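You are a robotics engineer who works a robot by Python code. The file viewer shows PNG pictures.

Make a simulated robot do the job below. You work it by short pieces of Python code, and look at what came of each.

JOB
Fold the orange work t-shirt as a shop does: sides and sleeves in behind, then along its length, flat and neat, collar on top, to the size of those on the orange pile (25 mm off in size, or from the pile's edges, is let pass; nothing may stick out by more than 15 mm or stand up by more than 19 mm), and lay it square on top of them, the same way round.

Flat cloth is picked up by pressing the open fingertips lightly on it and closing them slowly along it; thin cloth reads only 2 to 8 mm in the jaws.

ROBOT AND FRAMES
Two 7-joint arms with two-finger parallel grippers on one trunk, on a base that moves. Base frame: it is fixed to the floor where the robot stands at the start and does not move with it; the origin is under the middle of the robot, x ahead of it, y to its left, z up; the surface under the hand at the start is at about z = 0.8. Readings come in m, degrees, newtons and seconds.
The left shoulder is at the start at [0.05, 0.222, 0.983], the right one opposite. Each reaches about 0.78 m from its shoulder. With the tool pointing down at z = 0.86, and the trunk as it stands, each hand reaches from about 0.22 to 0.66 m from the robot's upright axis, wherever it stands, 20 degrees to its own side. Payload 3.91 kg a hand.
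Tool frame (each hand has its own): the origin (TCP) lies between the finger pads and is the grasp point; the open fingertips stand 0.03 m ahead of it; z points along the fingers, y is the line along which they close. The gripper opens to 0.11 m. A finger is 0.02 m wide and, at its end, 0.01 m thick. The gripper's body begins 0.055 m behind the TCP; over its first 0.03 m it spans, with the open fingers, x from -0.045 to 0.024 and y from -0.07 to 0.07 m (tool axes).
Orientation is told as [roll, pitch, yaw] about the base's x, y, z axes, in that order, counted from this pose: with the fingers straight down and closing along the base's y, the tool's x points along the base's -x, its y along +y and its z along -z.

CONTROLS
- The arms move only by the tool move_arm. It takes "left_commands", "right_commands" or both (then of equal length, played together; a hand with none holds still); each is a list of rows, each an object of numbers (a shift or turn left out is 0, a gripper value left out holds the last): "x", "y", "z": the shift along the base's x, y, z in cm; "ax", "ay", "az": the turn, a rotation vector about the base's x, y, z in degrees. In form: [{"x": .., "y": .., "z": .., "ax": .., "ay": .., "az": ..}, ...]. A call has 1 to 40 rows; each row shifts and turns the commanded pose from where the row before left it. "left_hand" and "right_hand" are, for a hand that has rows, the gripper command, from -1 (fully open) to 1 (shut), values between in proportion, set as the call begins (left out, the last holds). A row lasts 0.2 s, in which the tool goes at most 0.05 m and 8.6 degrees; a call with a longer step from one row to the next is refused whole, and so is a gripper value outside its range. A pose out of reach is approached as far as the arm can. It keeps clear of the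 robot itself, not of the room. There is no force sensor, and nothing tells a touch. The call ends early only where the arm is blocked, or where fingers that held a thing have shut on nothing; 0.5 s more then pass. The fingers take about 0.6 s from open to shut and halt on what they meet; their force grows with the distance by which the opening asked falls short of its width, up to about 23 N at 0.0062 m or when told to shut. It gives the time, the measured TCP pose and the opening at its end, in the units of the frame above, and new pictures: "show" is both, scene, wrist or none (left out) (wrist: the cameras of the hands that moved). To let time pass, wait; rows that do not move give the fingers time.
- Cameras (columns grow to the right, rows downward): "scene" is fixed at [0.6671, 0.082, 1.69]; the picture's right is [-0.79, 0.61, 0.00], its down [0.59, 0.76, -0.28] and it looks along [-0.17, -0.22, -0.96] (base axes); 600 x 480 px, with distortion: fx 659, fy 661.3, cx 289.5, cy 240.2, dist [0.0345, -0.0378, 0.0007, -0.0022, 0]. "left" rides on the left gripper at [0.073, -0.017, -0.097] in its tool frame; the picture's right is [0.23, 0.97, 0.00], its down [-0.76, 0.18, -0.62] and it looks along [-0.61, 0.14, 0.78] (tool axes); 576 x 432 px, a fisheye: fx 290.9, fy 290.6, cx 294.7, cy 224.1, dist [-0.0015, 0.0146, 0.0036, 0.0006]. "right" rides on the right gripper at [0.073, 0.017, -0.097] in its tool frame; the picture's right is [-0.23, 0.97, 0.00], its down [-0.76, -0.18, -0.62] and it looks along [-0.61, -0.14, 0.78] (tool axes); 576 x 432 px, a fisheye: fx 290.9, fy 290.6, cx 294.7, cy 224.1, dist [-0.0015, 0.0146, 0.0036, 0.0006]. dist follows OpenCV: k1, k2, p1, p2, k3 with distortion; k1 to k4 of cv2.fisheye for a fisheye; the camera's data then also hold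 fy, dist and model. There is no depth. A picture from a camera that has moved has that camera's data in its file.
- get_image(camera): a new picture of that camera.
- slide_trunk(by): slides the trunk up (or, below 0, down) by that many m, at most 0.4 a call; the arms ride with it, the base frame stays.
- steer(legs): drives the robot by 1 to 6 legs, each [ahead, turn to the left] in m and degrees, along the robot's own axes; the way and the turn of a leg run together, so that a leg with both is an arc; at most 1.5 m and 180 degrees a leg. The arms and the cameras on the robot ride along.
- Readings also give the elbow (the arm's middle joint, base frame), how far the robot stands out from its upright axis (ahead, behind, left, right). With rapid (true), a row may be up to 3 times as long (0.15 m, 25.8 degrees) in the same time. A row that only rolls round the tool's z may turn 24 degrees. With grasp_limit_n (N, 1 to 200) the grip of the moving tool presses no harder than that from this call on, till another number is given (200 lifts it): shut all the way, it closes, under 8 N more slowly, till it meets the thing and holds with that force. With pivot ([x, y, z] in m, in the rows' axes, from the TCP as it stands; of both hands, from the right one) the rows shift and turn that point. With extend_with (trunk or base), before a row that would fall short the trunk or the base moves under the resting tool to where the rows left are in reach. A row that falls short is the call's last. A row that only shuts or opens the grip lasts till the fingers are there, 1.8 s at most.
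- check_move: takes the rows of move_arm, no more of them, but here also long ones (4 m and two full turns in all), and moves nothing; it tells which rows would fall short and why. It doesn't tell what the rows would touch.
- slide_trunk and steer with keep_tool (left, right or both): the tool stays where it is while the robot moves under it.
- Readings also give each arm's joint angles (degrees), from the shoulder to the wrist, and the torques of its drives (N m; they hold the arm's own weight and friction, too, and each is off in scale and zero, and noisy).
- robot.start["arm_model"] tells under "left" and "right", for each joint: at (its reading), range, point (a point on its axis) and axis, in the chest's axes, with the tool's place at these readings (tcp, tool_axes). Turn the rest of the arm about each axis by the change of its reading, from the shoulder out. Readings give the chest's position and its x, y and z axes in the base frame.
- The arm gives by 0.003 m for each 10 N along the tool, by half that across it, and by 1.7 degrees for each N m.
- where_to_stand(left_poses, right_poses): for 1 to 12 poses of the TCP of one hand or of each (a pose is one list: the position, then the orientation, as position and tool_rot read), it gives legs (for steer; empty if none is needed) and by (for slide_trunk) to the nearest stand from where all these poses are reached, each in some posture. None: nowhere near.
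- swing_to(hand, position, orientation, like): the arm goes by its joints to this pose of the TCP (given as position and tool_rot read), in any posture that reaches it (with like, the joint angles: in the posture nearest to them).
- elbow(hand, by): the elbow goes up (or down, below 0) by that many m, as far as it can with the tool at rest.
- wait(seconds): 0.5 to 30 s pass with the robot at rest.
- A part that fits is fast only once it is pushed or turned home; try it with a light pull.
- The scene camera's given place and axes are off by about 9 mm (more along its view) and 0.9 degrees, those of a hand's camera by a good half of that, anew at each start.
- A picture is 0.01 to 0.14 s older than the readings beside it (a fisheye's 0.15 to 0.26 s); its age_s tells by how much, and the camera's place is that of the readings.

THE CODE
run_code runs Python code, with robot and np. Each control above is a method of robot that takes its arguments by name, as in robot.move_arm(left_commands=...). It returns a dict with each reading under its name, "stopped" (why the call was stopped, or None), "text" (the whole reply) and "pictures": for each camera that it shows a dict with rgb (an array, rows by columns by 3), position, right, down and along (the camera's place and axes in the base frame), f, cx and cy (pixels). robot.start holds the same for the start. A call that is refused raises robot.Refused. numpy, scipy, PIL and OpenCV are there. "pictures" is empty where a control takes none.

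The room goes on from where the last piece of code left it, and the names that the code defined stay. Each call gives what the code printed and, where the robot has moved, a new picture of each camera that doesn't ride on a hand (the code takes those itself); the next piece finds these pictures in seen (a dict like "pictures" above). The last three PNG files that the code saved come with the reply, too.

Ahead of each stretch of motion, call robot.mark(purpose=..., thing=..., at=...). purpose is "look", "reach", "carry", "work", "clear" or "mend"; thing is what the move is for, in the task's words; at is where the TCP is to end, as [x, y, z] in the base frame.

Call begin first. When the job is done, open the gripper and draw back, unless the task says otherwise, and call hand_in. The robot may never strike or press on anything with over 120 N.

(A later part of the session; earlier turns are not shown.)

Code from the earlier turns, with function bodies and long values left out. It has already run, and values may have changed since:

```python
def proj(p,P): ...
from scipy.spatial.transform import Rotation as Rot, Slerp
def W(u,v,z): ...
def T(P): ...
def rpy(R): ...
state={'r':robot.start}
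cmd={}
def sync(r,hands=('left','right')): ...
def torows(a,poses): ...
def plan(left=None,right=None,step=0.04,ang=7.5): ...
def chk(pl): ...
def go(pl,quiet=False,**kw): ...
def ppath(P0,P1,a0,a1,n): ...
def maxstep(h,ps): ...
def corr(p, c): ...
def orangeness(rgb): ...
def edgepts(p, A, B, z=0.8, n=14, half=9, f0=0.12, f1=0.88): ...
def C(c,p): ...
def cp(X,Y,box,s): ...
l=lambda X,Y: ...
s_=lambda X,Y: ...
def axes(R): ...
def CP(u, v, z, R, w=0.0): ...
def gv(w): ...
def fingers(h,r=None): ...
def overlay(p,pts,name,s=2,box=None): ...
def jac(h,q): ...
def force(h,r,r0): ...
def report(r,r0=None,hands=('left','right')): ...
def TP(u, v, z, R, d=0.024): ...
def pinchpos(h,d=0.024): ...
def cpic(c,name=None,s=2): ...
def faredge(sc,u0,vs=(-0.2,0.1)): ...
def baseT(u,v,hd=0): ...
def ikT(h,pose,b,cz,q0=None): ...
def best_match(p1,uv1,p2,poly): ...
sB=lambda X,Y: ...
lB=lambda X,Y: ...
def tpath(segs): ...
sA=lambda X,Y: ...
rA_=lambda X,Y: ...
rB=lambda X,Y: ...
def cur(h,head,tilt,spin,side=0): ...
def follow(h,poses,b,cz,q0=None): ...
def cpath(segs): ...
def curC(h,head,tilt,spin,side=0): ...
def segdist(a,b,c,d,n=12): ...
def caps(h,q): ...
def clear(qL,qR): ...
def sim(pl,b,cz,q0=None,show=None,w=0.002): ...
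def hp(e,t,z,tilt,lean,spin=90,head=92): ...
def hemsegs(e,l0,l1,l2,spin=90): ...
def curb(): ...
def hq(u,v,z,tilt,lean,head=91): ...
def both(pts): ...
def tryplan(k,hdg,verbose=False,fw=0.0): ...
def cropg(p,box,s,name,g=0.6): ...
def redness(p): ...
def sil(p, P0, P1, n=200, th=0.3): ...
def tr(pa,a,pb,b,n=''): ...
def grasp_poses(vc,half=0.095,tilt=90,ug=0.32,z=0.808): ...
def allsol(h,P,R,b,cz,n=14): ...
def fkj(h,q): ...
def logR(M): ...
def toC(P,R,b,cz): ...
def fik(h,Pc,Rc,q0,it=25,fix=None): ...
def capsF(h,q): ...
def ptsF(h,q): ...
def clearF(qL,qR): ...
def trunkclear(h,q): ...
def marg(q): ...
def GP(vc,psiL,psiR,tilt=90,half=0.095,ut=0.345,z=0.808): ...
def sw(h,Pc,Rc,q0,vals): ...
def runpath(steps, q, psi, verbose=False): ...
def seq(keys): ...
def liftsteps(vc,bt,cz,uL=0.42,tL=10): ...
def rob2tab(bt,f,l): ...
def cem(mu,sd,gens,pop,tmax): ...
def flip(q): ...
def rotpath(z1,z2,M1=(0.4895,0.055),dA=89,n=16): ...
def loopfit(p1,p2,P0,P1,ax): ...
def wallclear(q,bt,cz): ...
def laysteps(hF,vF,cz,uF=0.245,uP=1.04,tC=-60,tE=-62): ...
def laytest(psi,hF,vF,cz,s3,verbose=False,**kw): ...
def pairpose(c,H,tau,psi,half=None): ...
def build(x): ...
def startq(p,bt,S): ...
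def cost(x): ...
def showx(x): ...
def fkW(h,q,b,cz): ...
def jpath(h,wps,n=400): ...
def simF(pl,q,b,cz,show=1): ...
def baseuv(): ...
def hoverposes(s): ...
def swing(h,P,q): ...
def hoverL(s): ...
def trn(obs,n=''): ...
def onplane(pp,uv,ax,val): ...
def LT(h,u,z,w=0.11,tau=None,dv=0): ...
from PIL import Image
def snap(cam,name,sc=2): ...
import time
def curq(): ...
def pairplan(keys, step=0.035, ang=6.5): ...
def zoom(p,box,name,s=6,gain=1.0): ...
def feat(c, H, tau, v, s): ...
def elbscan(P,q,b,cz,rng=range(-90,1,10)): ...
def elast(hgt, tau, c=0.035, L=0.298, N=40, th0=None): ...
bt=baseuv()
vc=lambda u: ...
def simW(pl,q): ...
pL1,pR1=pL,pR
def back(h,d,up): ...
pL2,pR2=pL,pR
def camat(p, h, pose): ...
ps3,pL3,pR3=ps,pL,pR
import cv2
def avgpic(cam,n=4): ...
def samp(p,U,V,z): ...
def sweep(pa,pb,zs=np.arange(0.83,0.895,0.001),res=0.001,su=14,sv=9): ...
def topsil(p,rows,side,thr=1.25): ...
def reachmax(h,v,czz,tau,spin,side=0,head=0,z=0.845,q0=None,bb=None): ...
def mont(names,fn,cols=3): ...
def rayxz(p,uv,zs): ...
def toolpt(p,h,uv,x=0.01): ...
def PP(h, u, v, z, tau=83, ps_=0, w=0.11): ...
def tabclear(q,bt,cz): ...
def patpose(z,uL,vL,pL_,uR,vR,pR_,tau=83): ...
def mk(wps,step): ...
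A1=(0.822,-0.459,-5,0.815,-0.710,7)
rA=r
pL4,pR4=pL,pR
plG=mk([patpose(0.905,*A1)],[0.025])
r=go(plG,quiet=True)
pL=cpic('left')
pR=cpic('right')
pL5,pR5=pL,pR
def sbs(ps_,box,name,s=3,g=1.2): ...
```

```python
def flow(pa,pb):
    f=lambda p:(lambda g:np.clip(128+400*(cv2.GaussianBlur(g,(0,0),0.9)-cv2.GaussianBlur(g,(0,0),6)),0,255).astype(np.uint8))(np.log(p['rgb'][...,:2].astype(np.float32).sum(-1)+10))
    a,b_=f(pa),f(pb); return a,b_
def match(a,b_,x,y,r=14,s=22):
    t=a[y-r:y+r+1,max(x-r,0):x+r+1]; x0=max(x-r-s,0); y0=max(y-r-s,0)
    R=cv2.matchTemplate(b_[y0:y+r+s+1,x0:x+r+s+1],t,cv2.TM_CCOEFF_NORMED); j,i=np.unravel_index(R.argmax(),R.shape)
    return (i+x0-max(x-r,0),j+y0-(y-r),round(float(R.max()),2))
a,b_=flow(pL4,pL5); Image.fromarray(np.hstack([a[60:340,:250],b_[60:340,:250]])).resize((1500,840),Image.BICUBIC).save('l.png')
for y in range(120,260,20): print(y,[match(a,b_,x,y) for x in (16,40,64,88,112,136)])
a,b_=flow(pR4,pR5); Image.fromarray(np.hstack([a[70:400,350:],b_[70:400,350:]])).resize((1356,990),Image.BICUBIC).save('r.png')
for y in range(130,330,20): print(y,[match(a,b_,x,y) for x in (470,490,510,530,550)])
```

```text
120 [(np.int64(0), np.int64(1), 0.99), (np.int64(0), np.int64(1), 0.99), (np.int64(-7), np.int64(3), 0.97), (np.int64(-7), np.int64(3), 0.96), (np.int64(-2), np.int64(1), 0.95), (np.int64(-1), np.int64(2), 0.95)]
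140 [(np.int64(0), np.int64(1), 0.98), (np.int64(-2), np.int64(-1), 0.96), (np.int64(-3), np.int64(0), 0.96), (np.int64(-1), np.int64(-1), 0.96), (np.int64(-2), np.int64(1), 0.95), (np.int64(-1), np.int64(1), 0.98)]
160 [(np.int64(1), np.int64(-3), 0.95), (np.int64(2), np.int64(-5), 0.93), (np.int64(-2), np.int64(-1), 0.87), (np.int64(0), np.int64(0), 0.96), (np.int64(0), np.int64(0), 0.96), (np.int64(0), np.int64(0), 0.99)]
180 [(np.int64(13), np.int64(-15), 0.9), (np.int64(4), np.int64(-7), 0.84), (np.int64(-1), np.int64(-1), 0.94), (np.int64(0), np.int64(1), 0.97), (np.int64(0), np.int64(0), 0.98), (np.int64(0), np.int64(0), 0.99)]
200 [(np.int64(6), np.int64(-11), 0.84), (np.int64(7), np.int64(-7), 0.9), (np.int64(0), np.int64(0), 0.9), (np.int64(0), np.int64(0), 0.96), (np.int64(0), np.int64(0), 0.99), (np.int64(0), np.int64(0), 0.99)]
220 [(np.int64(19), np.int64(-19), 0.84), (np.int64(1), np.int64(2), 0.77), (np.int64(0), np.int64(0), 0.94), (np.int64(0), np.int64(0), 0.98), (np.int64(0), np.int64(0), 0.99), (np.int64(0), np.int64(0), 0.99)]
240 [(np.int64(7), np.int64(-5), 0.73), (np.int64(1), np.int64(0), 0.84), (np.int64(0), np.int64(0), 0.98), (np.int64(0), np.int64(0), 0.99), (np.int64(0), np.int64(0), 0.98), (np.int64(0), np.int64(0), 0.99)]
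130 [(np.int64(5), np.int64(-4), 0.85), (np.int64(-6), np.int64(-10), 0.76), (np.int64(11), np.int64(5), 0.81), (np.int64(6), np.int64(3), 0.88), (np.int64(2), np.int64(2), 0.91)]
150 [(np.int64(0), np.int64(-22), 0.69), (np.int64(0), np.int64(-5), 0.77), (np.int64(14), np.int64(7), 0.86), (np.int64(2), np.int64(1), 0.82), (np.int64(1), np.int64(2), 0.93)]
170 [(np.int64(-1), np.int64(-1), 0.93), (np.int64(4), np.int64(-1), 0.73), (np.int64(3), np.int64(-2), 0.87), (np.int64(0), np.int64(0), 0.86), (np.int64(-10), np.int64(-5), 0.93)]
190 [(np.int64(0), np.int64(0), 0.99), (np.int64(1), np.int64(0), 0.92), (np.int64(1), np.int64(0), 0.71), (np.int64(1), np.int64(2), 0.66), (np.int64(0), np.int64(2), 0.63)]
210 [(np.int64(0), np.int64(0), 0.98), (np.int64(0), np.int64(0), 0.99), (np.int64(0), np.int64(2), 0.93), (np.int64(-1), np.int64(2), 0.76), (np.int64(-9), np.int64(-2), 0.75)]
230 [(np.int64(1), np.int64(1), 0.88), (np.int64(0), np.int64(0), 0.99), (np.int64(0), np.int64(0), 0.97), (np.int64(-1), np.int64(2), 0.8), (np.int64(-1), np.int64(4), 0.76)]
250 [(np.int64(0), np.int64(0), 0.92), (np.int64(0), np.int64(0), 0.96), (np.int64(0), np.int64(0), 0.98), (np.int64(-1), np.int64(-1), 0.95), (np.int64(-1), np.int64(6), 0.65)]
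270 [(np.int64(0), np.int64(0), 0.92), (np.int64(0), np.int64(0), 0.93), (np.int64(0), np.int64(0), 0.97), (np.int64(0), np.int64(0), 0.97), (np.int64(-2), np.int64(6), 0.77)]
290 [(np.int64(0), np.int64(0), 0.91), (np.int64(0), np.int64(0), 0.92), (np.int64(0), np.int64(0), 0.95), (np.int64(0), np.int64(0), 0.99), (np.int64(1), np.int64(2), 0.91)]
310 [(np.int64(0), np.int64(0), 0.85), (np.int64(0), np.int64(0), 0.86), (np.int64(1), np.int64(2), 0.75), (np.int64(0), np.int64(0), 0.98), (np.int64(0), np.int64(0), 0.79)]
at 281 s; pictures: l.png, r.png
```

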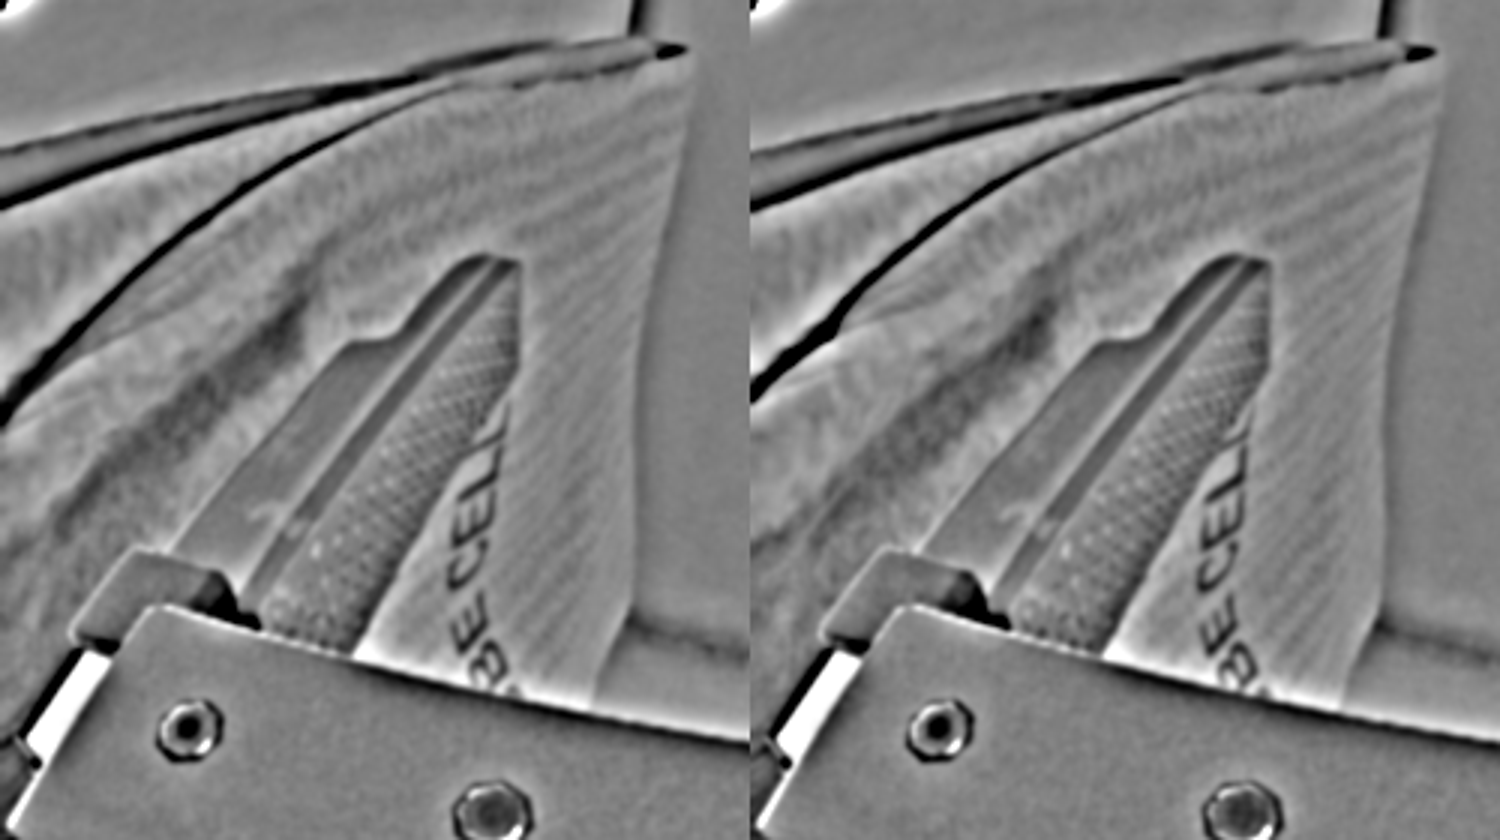

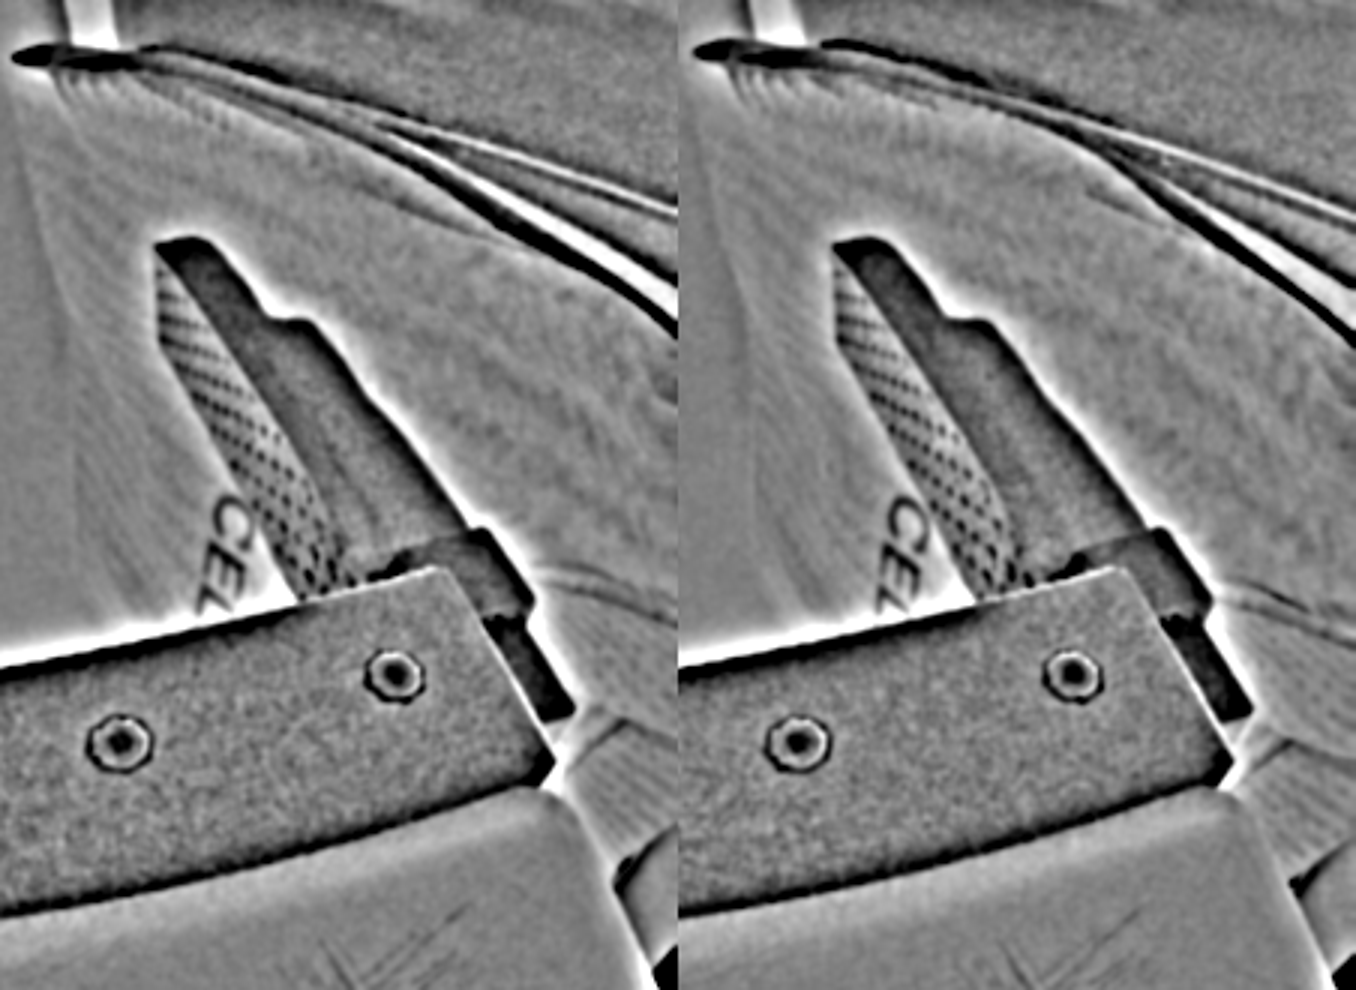

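```python
VL=lambda z,u=0.69,v=-0.42,p=20:PP('left',u,v,z,83,p)
A2R=(0.895,-0.718,3)
PRr=lambda z,a:PP('right',a[0],a[1],z,83,a[2])
plH=plan(left=[VL(0.895,0.72,-0.43,14),VL(0.822)],right=[PRr(0.905,(0.87,-0.716,4)),PRr(0.905,A2R)],step=0.035); chk(plH); simW(plH,curq())
qc=camat(pL,'left',VL(0.822)); print(T(qc['position']).round(3),(proj(qc,np.array([W(u,v,0.875) for u,v in ((0.74,-0.69),(0.9,-0.69),(1.05,-0.72),(1.05,-0.45),(0.9,-0.47),(0.75,-0.47))]))*2).round())
```

```text
7 rows: every row is in reach
0 L [70, 16, -102, 97, -14, -89, 14] R [16, 13, -13, 99, -14, -34, -60] {'left': 0, 'right': 0} [0.062 0.048]
1 L [70, 21, -104, 105, -17, -89, 15] R [19, 14, -13, 96, -12, -32, -61] {'left': 0, 'right': 0} [0.059 0.054]
2 L [69, 25, -107, 112, -21, -87, 16] R [22, 14, -14, 92, -11, -31, -61] {'left': 0, 'right': 0} [0.055 0.059]
3 L [69, 29, -110, 119, -25, -86, 17] R [24, 14, -15, 88, -9, -29, -61] {'left': 0, 'right': 0} [0.052 0.066]
4 L [67, 30, -113, 118, -30, -84, 20] R [26, 14, -15, 86, -8, -28, -61] {'left': 0, 'right': 0} [0.051 0.07 ]
5 L [65, 31, -116, 116, -35, -82, 23] R [27, 14, -16, 84, -8, -27, -61] {'left': 0, 'right': 0} [0.049 0.074]
6 L [62, 31, -118, 114, -39, -81, 26] R [29, 14, -17, 81, -7, -26, -61] {'left': 0, 'right': 0} [0.048 0.056]
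[ 0.611 -0.313  0.886] [[496. 563.]
 [551. 382.]
 [582. 288.]
 [656.  39.]
 [616. 146.]
 [546. 338.]]
at 281 s; pictures: scene
```

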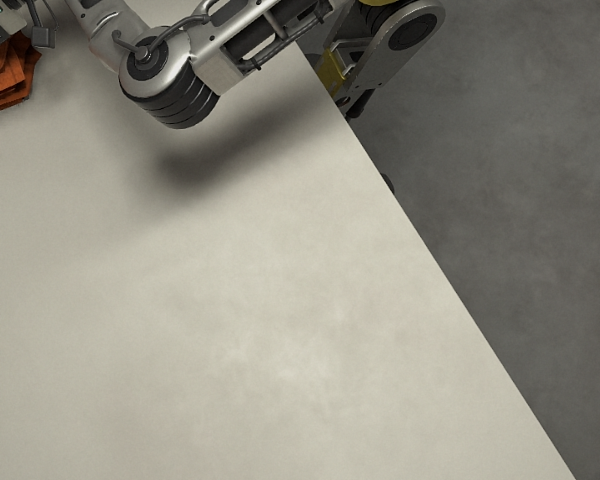

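```python
robot.mark(purpose='look',thing='flatness of the orange work t-shirt',at=list(map(float,plH['left'][-1][0])))
r=go(plH,quiet=True); report(r); rA=r; print(tabclear(curq(),bt,curb()[1]))
time.sleep(0.4)
pL=avgpic('left',3); pL6=pL; Image.fromarray(pL['rgb'].astype(np.uint8)).resize((1152,864),Image.LANCZOS).save('l.png'); pR=cpic('right','r.png'); pR6=pR
def subsil(p,y,side):
    I=p['rgb'].astype(float)[y//2]; s=(I[:,0]-I[:,2])/(I[:,0]+I[:,2]+20); x=np.where(s>0.2)[0]
    if not len(x): return None
    i=x.max() if side>0 else x.min(); j=min(max(i+side,0),len(s)-1)
    return (2*(i+side*(s[i]-0.2)/max(s[i]-s[j],1e-6)),y)
def prof(ps_,rows,side,vref):
    for y in rows:
        o=[]
        for p in ps_:
            uv=subsil(p,y,side)
            if uv is None: o.append('-'); continue
            X=onplane(p,uv,1,vref)
            if X[0]>1.045 or X[0]<0.6: X=onplane(p,uv,0,1.045)
            o.append('(%.3f %.3f) %.1f'%(X[0],X[1],(X[2]-0.8)*1000))
        print(y,' | '.join(o))
prof([pL6],range(40,600,16),1,-0.685)
```

```text
left err mm [0.2 1.2 0.3] w 0.11 F    right err mm [-0.4  0.9  0.5] w 0.1097 F    
{'left': (0.414, 0.057), 'right': (0.047, 0.08)}
40 (1.045 -0.451) 70.5
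56 (1.045 -0.464) 72.4
72 (1.045 -0.477) 73.2
88 (1.045 -0.491) 73.9
104 (1.045 -0.506) 73.2
120 (1.045 -0.521) 72.4
136 (1.045 -0.537) 72.2
152 (1.045 -0.553) 70.9
168 (1.045 -0.570) 69.4
184 (1.045 -0.588) 67.4
200 (1.045 -0.606) 65.5
216 (1.045 -0.625) 63.8
232 (1.045 -0.643) 66.4
248 (1.045 -0.662) 69.5
264 (1.045 -0.683) 70.2
280 (1.023 -0.685) 71.4
296 (1.001 -0.685) 73.3
312 (0.980 -0.685) 74.8
328 (0.959 -0.685) 75.6
344 (0.940 -0.685) 75.7
360 (0.921 -0.685) 77.0
376 (0.904 -0.685) 77.6
392 (0.887 -0.685) 77.1
408 (0.870 -0.685) 75.4
424 (0.865 -0.685) 106.5
440 (0.838 -0.685) 71.1
456 (0.823 -0.685) 68.0
472 (0.808 -0.685) 65.4
488 (0.794 -0.685) 64.2
504 (0.812 -0.685) 167.5
520 (0.788 -0.685) 131.2
536 (0.776 -0.685) 132.9
552 (0.777 -0.685) 181.9
568 (0.764 -0.685) 180.0
584 (0.753 -0.685) 183.5
at 283 s; pictures: scene, l.png, r.png
```

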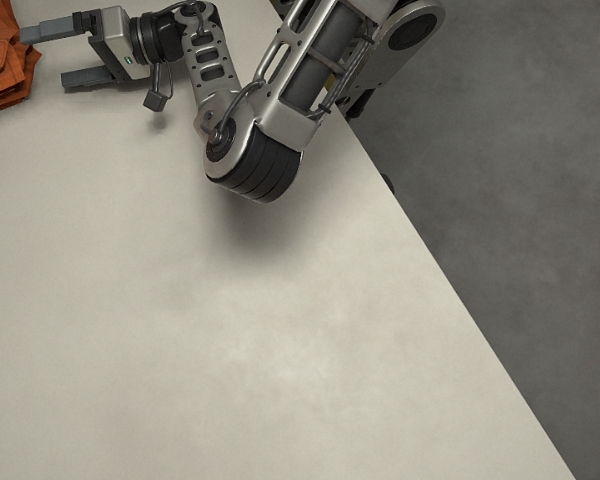

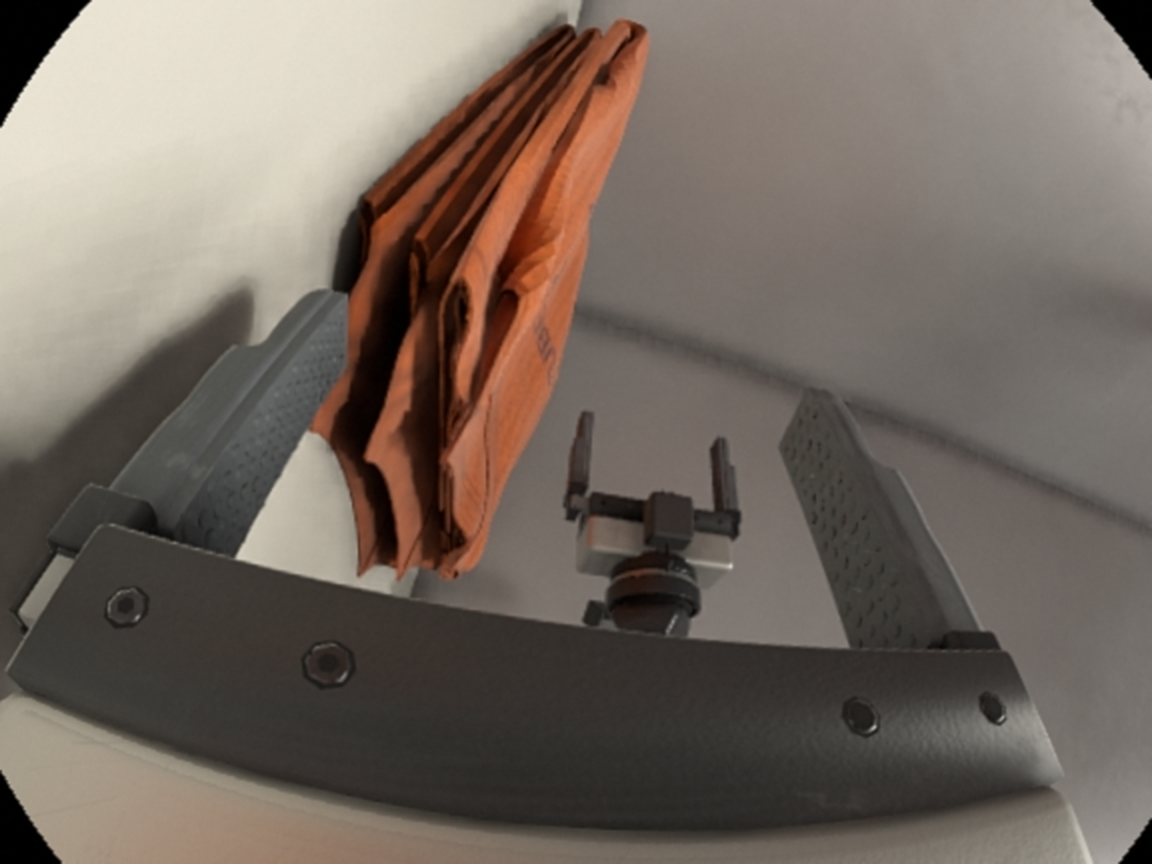

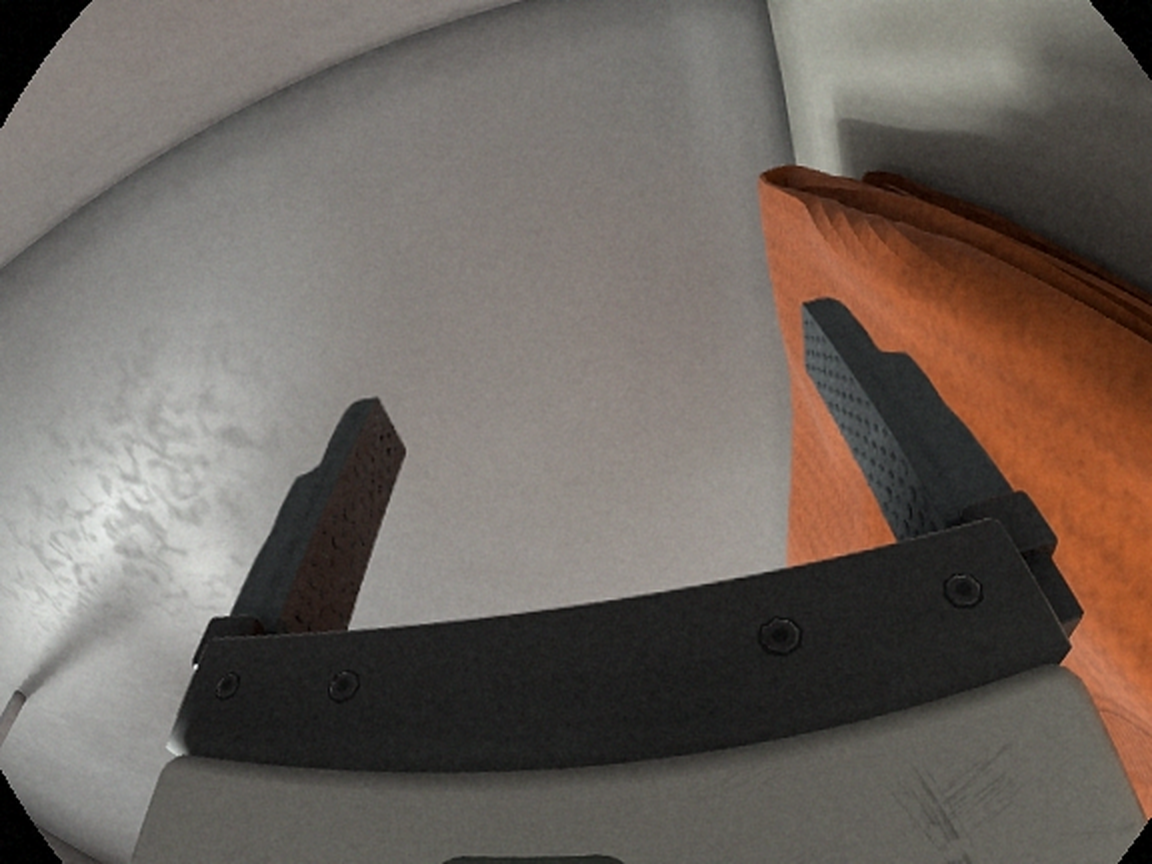

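```python
A3R=(0.972,-0.719,2)
robot.mark(purpose='work',thing='side folds of the orange work t-shirt (pat flat)',at=list(map(float,PRr(0.842,A2R)[0])))
def goq(pl,**kw):
    r=robot.move_arm(**{h+'_commands':torows(cmd[h],p) for h,p in pl.items()},**kw); state['r']=r
    for h,p in pl.items(): cmd[h]=p[-1]
    if r['stopped']: print('STOPPED',r['stopped']); sync(r,list(pl))
    return r
pl=plan(right=[PRr(0.862,A2R),PRr(0.842,A2R)],step=[0.025,0.01]); pl['right']+= [pl['right'][-1]]*2
r=goq(pl); report(r,rA)
pLp=cpic('left'); pRp=cpic('right','r.png')
pl=plan(right=[PRr(0.895,A2R),PRr(0.90,A3R)],step=[0.03,0.04])
r=goq(pl); report(r,rA); print(tabclear(curq(),bt,curb()[1]))
time.sleep(0.5)
pL7=avgpic('left',3)
sbs([pL6,pLp,pL7],(340,0,700,600),'l.png',3)
prof([pL6,pL7],range(232,600,16),1,-0.685)
```

```text
left err mm [0.2 1.6 1.1] w 0.11 F [-1.5  2.3  1.9]   right err mm [-0.1  1.4  4.9] w 0.1084 F [-2.8 -1.6  7.6]   
left err mm [0.5 0.7 0.7] w 0.11 F [-1.5  0.7  1.8]   right err mm [ 0.1  0.4 -0.8] w 0.1097 F [-22.2  -1.1   1.8]   
{'left': (0.413, 0.058), 'right': (0.043, 0.132)}
232 (1.045 -0.643) 66.4 | (1.045 -0.644) 67.0
248 (1.045 -0.662) 69.5 | (1.045 -0.663) 69.7
264 (1.045 -0.683) 70.2 | (1.045 -0.683) 70.5
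280 (1.023 -0.685) 71.4 | (1.023 -0.685) 71.7
296 (1.001 -0.685) 73.3 | (1.000 -0.685) 72.9
312 (0.980 -0.685) 74.8 | (0.979 -0.685) 74.1
328 (0.959 -0.685) 75.6 | (0.958 -0.685) 73.5
344 (0.940 -0.685) 75.7 | (0.938 -0.685) 73.9
360 (0.921 -0.685) 77.0 | (0.931 -0.685) 103.6
376 (0.904 -0.685) 77.6 | (0.902 -0.685) 73.5
392 (0.887 -0.685) 77.1 | (0.897 -0.685) 105.2
408 (0.870 -0.685) 75.4 | (0.868 -0.685) 69.9
424 (0.865 -0.685) 106.5 | (0.904 -0.685) 218.3
440 (0.838 -0.685) 71.1 | (0.871 -0.685) 169.1
456 (0.823 -0.685) 68.0 | (0.822 -0.685) 65.9
472 (0.808 -0.685) 65.4 | (0.844 -0.685) 178.2
488 (0.794 -0.685) 64.2 | (0.829 -0.685) 175.1
504 (0.812 -0.685) 167.5 | (0.816 -0.685) 179.2
520 (0.788 -0.685) 131.2 | (0.804 -0.685) 185.1
536 (0.776 -0.685) 132.9 | (0.791 -0.685) 187.6
552 (0.777 -0.685) 181.9 | (0.780 -0.685) 192.7
568 (0.764 -0.685) 180.0 | (0.768 -0.685) 194.8
584 (0.753 -0.685) 183.5 | (0.754 -0.685) 188.5
at 286 s; pictures: scene, r.png, l.png
```

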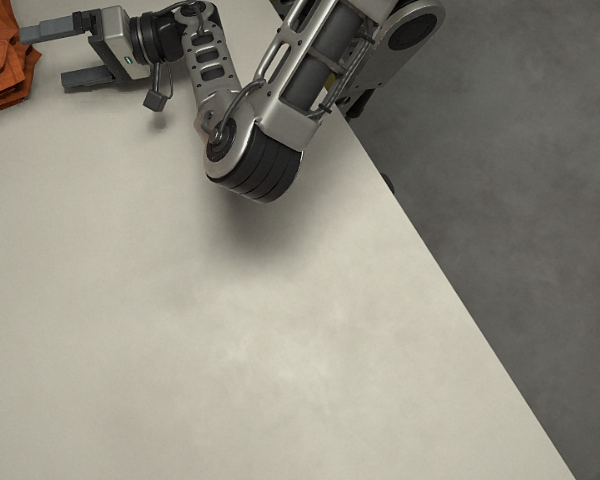

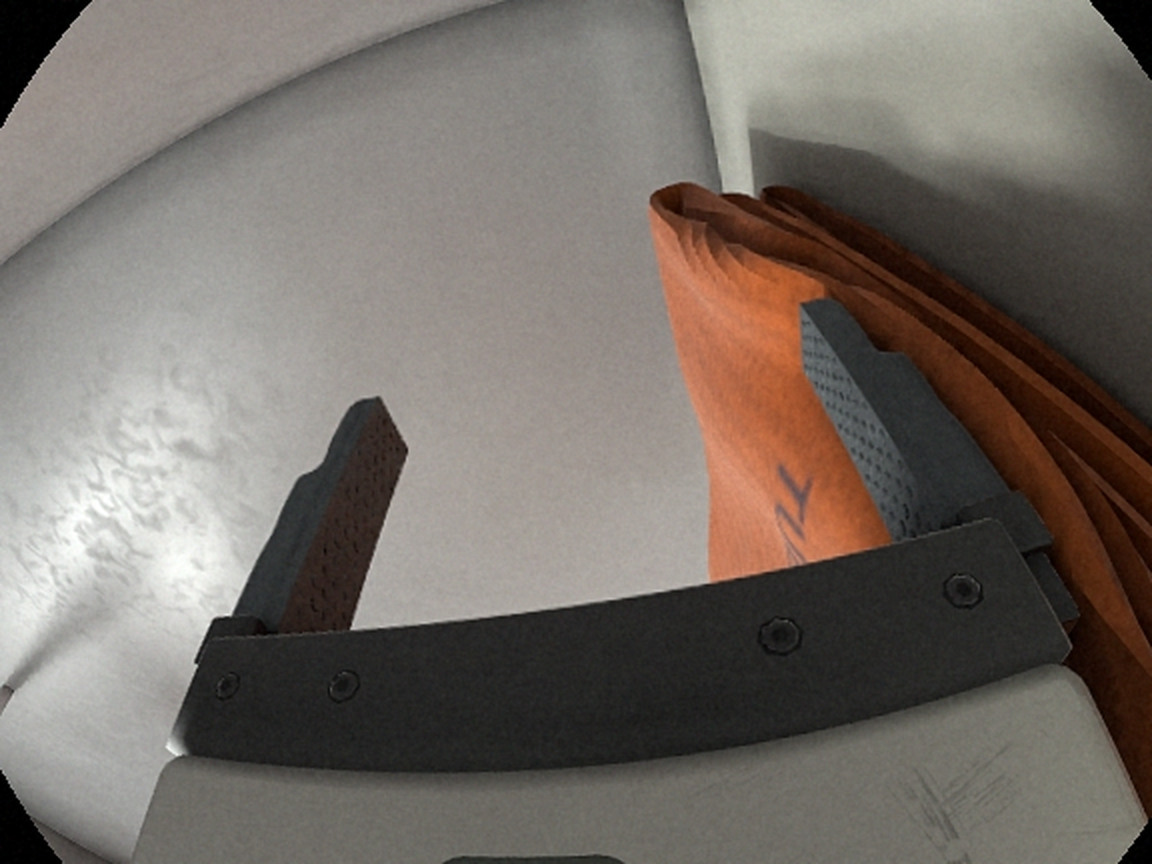

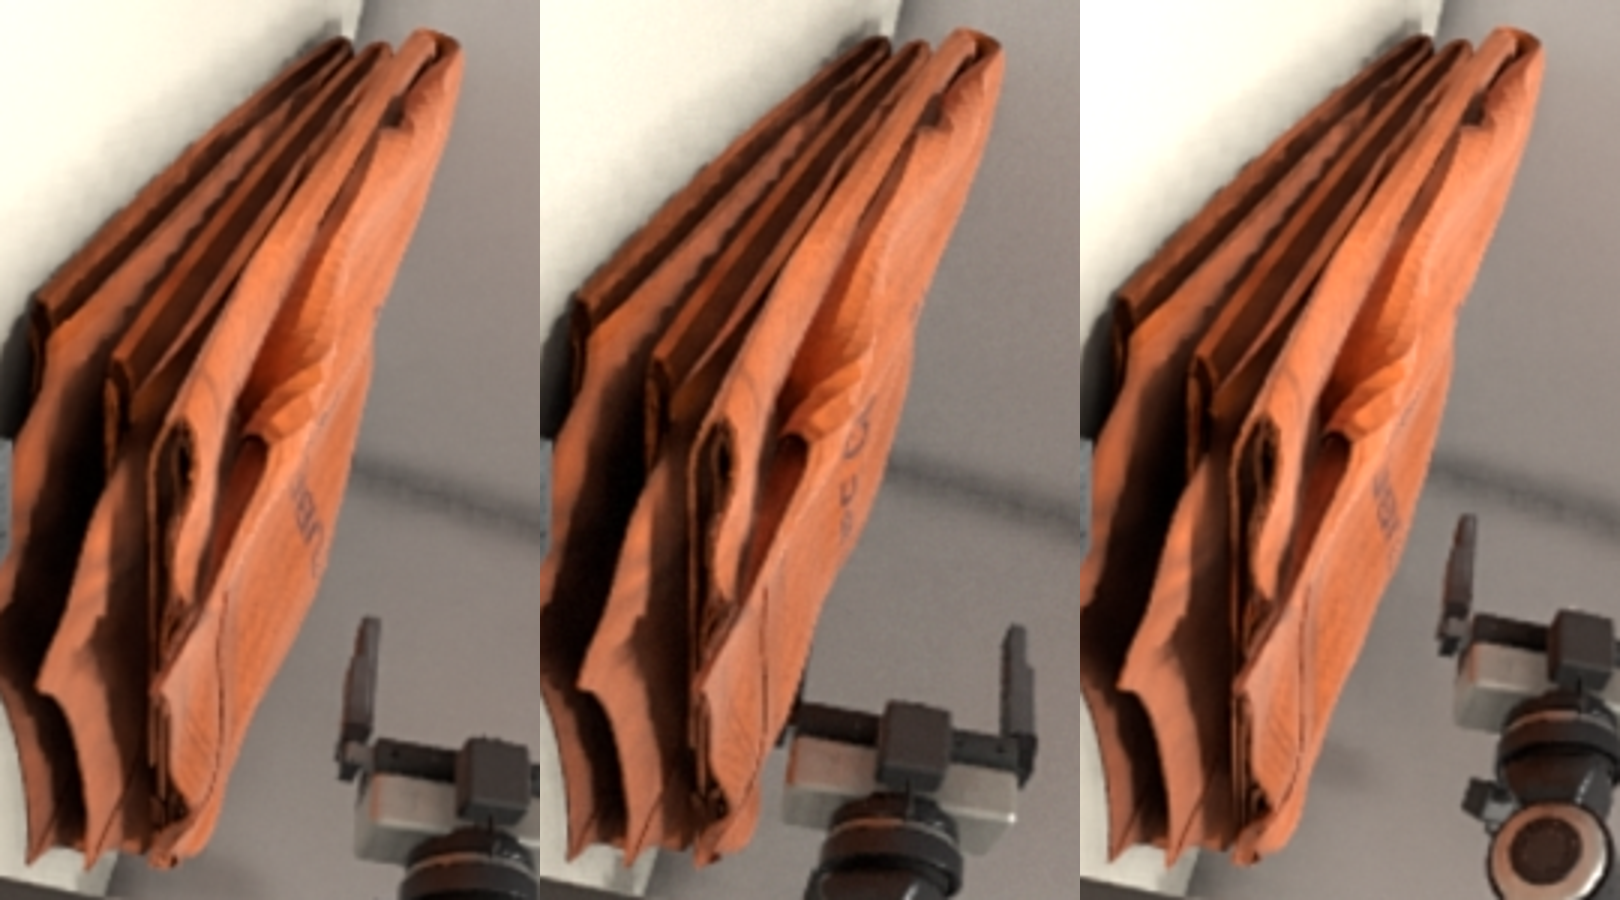

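```python
pR7=avgpic('right',3); print(T(pR7['position']).round(3),T(pR6['position']).round(3),T(pR4['position']).round(3))
def orth(p,ur,vr,z,res=0.0004,g=1.5):
    us=np.arange(ur[1],ur[0],-res); vs=np.arange(vr[1],vr[0],-res); U,V=np.meshgrid(us,vs,indexing='ij')
    I=np.clip(samp(p,U,V,z)*g,0,255).astype(np.uint8).copy()
    for v in np.arange(np.ceil(vr[0]*100),vr[1]*100)/100:
        x=int((vr[1]-v)/res); 
        if round(v*100)%2==0: I[::4,x]=(0,255,255); cv2.putText(I,'%d'%round(v*100),(x-12,10),0,0.35,(0,255,255))
    for u in np.arange(np.ceil(ur[0]*50),ur[1]*50)/50:
        y=int((ur[1]-u)/res); I[min(y,len(I)-1),::4]=(0,255,255); cv2.putText(I,'%.2f'%u,(0,y-2),0,0.35,(0,255,255))
    return I
Image.fromarray(np.hstack([orth(p,(0.74,1.09),(-0.77,-0.67),0.857) for p in (pR3,pR4,pR5,pR6,pR7)])).save('r.png')
```

```text
[ 0.848 -0.787  0.963] [ 0.77  -0.784  0.969] [ 0.686 -0.766  0.97 ]
at 286 s; pictures: r.png
```

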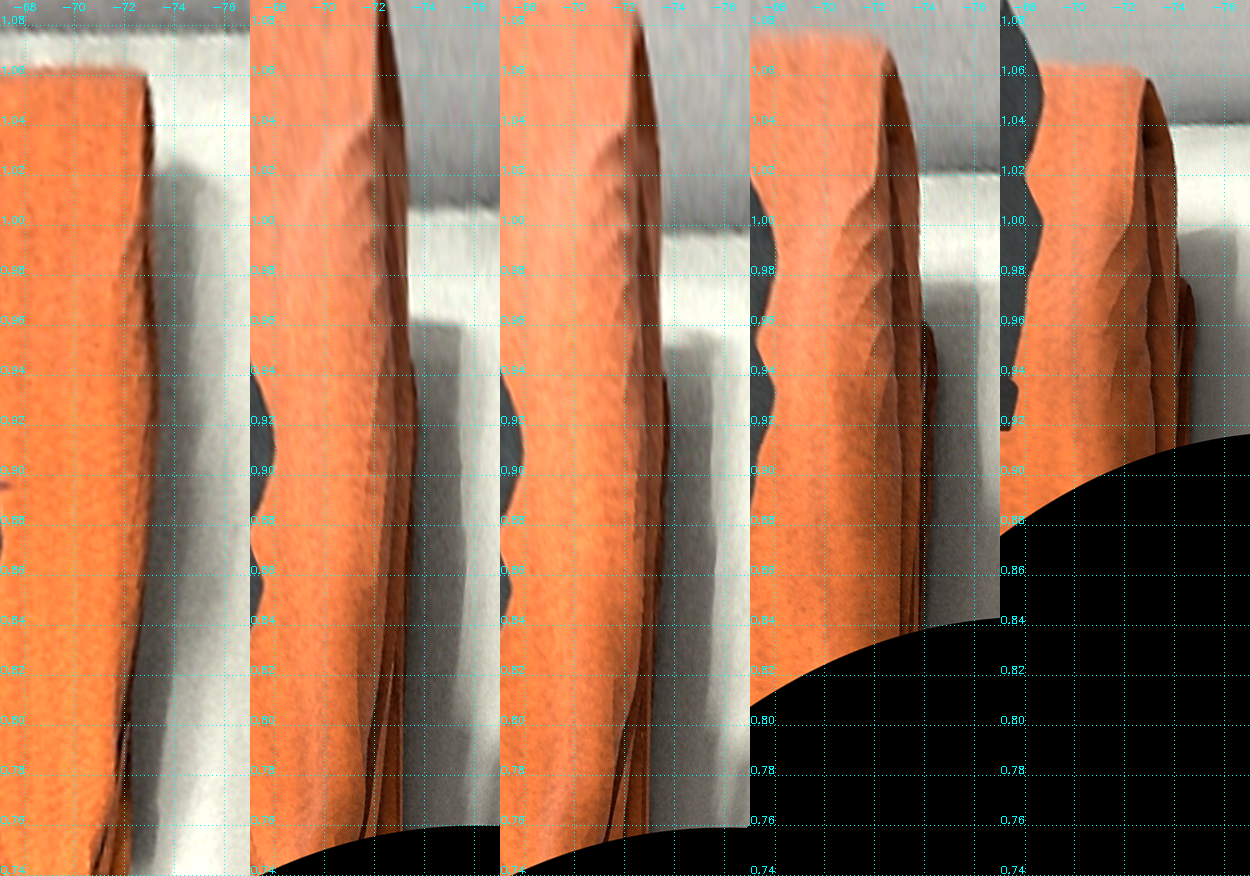

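```python
sbs([pL1],(420,150,520,250),'a.png',12); sbs([pL2,],(480,130,580,230),'b.png',12)
a=trn([(pL1,(461,180)),(pL2,(524,157)),(pL6,(420,240))],'pile hem L')
a=trn([(pR1,(688,226)),(pR2,(641,183))],'pile hem R')
a=trn([(pL1,(404,100)),(pL2,(479,101)),(pL6,(366,197))],'low pile hem L')
a=trn([(pR1,(785,253)),(pR2,(715,202))],'low pile hem R')
a=trn([(pL1,(316,497)),(pL2,(398,393)),(pL6,(364,458))],'pile tip L')
a=trn([(pR1,(868,500)),(pR2,(776,378)),(pL6,(398,580))],'pile tip R')
a=trn([(pL2,(554,203)),(pL6,(462,280))],'my hem L (top of loop)')
```

```text
pile hem L [ 0.7679 -0.4523  0.819 ] [[-6.4, 3.7], [3.3, 1.3], [0.1, -3.3]]
pile hem R [ 0.8063 -0.7205  0.7911] [[1.6, -1.6], [-1.2, 1.3]]
low pile hem L [ 0.7758 -0.4441  0.793 ] [[-6.4, 3.2], [3.7, 1.3], [-0.1, -3.1]]
low pile hem R [ 0.785  -0.7052  0.7675] [[1.0, -1.3], [-0.8, 1.1]]
pile tip L [ 0.7173 -0.5391  0.8076] [[-1.8, 1.4], [2.9, 0.9], [-1.8, -1.2]]
pile tip R [ 0.7021 -0.6557  0.8214] [[11.6, 8.1], [-5.5, -5.9], [1.1, -1.8]]
my hem L (top of loop) [ 0.7398 -0.442   0.8454] [[-0.6, 0.4], [0.4, -0.4]]
at 286 s; pictures: a.png, b.png
```

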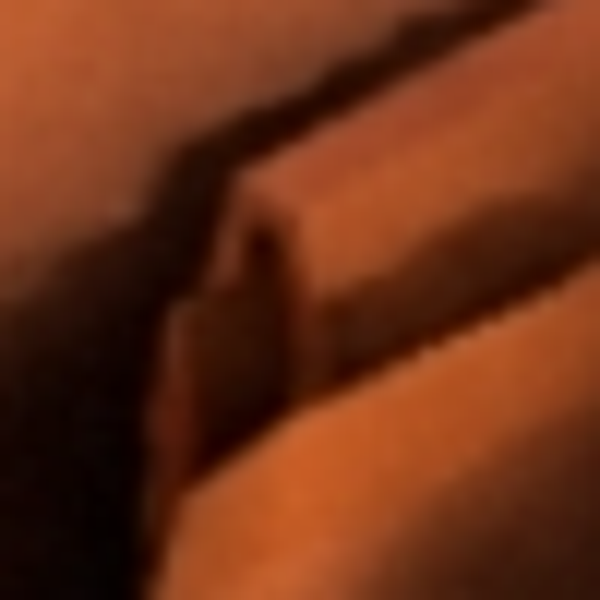

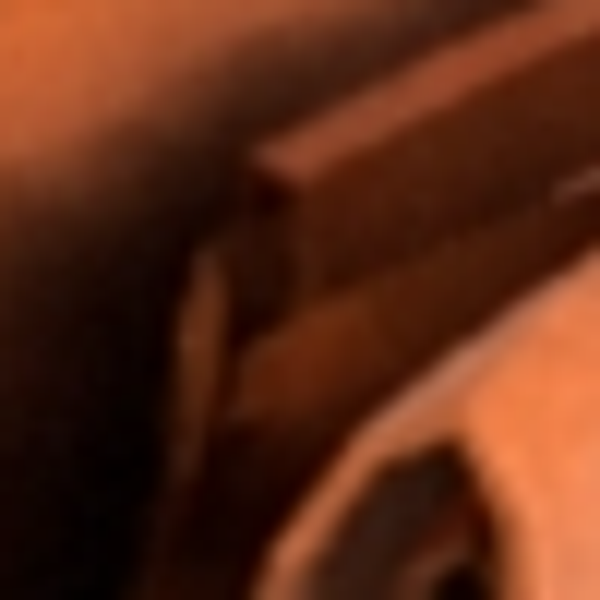

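```python
A3R=(0.972,-0.722,2)
robot.mark(purpose='work',thing='side folds of the orange work t-shirt (pat flat)',at=list(map(float,PRr(0.842,A3R)[0])))
pl=plan(right=[PRr(0.862,A3R),PRr(0.841,A3R)],step=[0.025,0.011]); chk(pl)
r=goq(pl); report(r,rA)
r=robot.wait(seconds=2.5); state['r']=r
pLp=cpic('left'); pRp=cpic('right','r.png')
pl=plan(right=[PRr(0.90,A3R)],step=[0.03])
r=goq(pl); report(r,rA); print(tabclear(curq(),bt,curb()[1]))
time.sleep(0.8)
pL8=avgpic('left',3)
def subsil(p,y,side):
    I=p['rgb'].astype(float)[y//2]; s=(I[:,0]-I[:,2])/(I[:,0]+I[:,2]+20); m=(s>0.2)&(I[:,0]-I[:,2]>45)
    x=np.where(m)[0]
    if not len(x): return None
    runs=np.split(x,np.where(np.diff(x)>3)[0]+1); runs=[q for q in runs if len(q)>=5]
    if not runs: return None
    if side>0:
        runs=[q for q in runs if q[0]<ref_x(y)]; 
        if not runs: return None
        i=runs[-1][-1]
    else: i=runs[0][0]
    j=min(max(i+side,0),len(s)-1)
    return (2*(i+side*np.clip((s[i]-0.2)/max(s[i]-s[j],1e-6),0,1)),y)
ref_x=lambda y:(650-0.31*y)/2-5
sbs([pL7,pLp,pL8],(340,0,700,600),'l.png',3)
prof([pL6,pL7,pL8],range(232,580,16),1,-0.685)
```

```text
4 rows: every row is in reach
left err mm [-0.4  0.9  1.3] w 0.11 F [-1.8  1.8  2.3]   right err mm [0.6 1.  5.5] w 0.1079 F [-26.2  -2.4  12.7]   
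left err mm [0.5 0.7 0.9] w 0.11 F [-1.4  0.7  1.6]   right err mm [ 0.7  0.7 -0.7] w 0.1097 F [-20.6  -1.1   1.6]   
{'left': (0.413, 0.057), 'right': (0.04, 0.134)}
232 (1.045 -0.643) 66.4 | (1.045 -0.644) 67.0 | (1.045 -0.644) 66.7
248 (1.045 -0.662) 69.5 | (1.045 -0.663) 69.7 | (1.045 -0.663) 69.0
264 (1.045 -0.683) 70.2 | (1.045 -0.683) 70.5 | (1.045 -0.684) 69.5
280 (1.023 -0.685) 71.4 | (1.023 -0.685) 71.7 | (1.022 -0.685) 70.8
296 (1.001 -0.685) 73.3 | (1.000 -0.685) 72.9 | (1.000 -0.685) 71.7
312 (0.980 -0.685) 74.8 | (0.979 -0.685) 74.1 | (0.978 -0.685) 72.8
328 (0.959 -0.685) 75.6 | (0.958 -0.685) 73.5 | (0.957 -0.685) 72.4
344 (0.940 -0.685) 75.7 | (0.938 -0.685) 73.9 | (0.938 -0.685) 72.0
360 (0.921 -0.685) 77.0 | (0.920 -0.685) 73.9 | (0.919 -0.685) 70.8
376 (0.904 -0.685) 77.6 | (0.902 -0.685) 73.5 | (0.901 -0.685) 70.3
392 (0.887 -0.685) 77.1 | (0.884 -0.685) 71.2 | (0.884 -0.685) 70.6
408 (0.870 -0.685) 75.4 | (0.868 -0.685) 69.9 | (0.868 -0.685) 69.8
424 (0.854 -0.685) 73.5 | (0.852 -0.685) 69.3 | (0.852 -0.685) 69.1
440 (0.838 -0.685) 71.1 | (0.837 -0.685) 68.1 | (0.836 -0.685) 67.4
456 (0.823 -0.685) 68.0 | (0.822 -0.685) 65.9 | (0.821 -0.685) 65.9
472 (0.808 -0.685) 65.4 | (0.807 -0.685) 64.8 | (0.807 -0.685) 64.3
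488 (0.794 -0.685) 64.2 | (0.794 -0.685) 64.5 | (0.793 -0.685) 64.3
504 (0.780 -0.685) 63.5 | (0.780 -0.685) 64.4 | (0.780 -0.685) 64.1
520 (0.767 -0.685) 62.3 | (0.767 -0.685) 63.4 | (0.767 -0.685) 63.4
536 (0.755 -0.685) 63.3 | (0.755 -0.685) 64.6 | (0.755 -0.685) 64.6
552 (0.743 -0.685) 63.1 | (0.743 -0.685) 64.1 | (0.743 -0.685) 63.9
568 (0.730 -0.685) 59.7 | (0.729 -0.685) 55.5 | (0.728 -0.685) 54.1
at 290 s; pictures: scene, r.png, l.png
```

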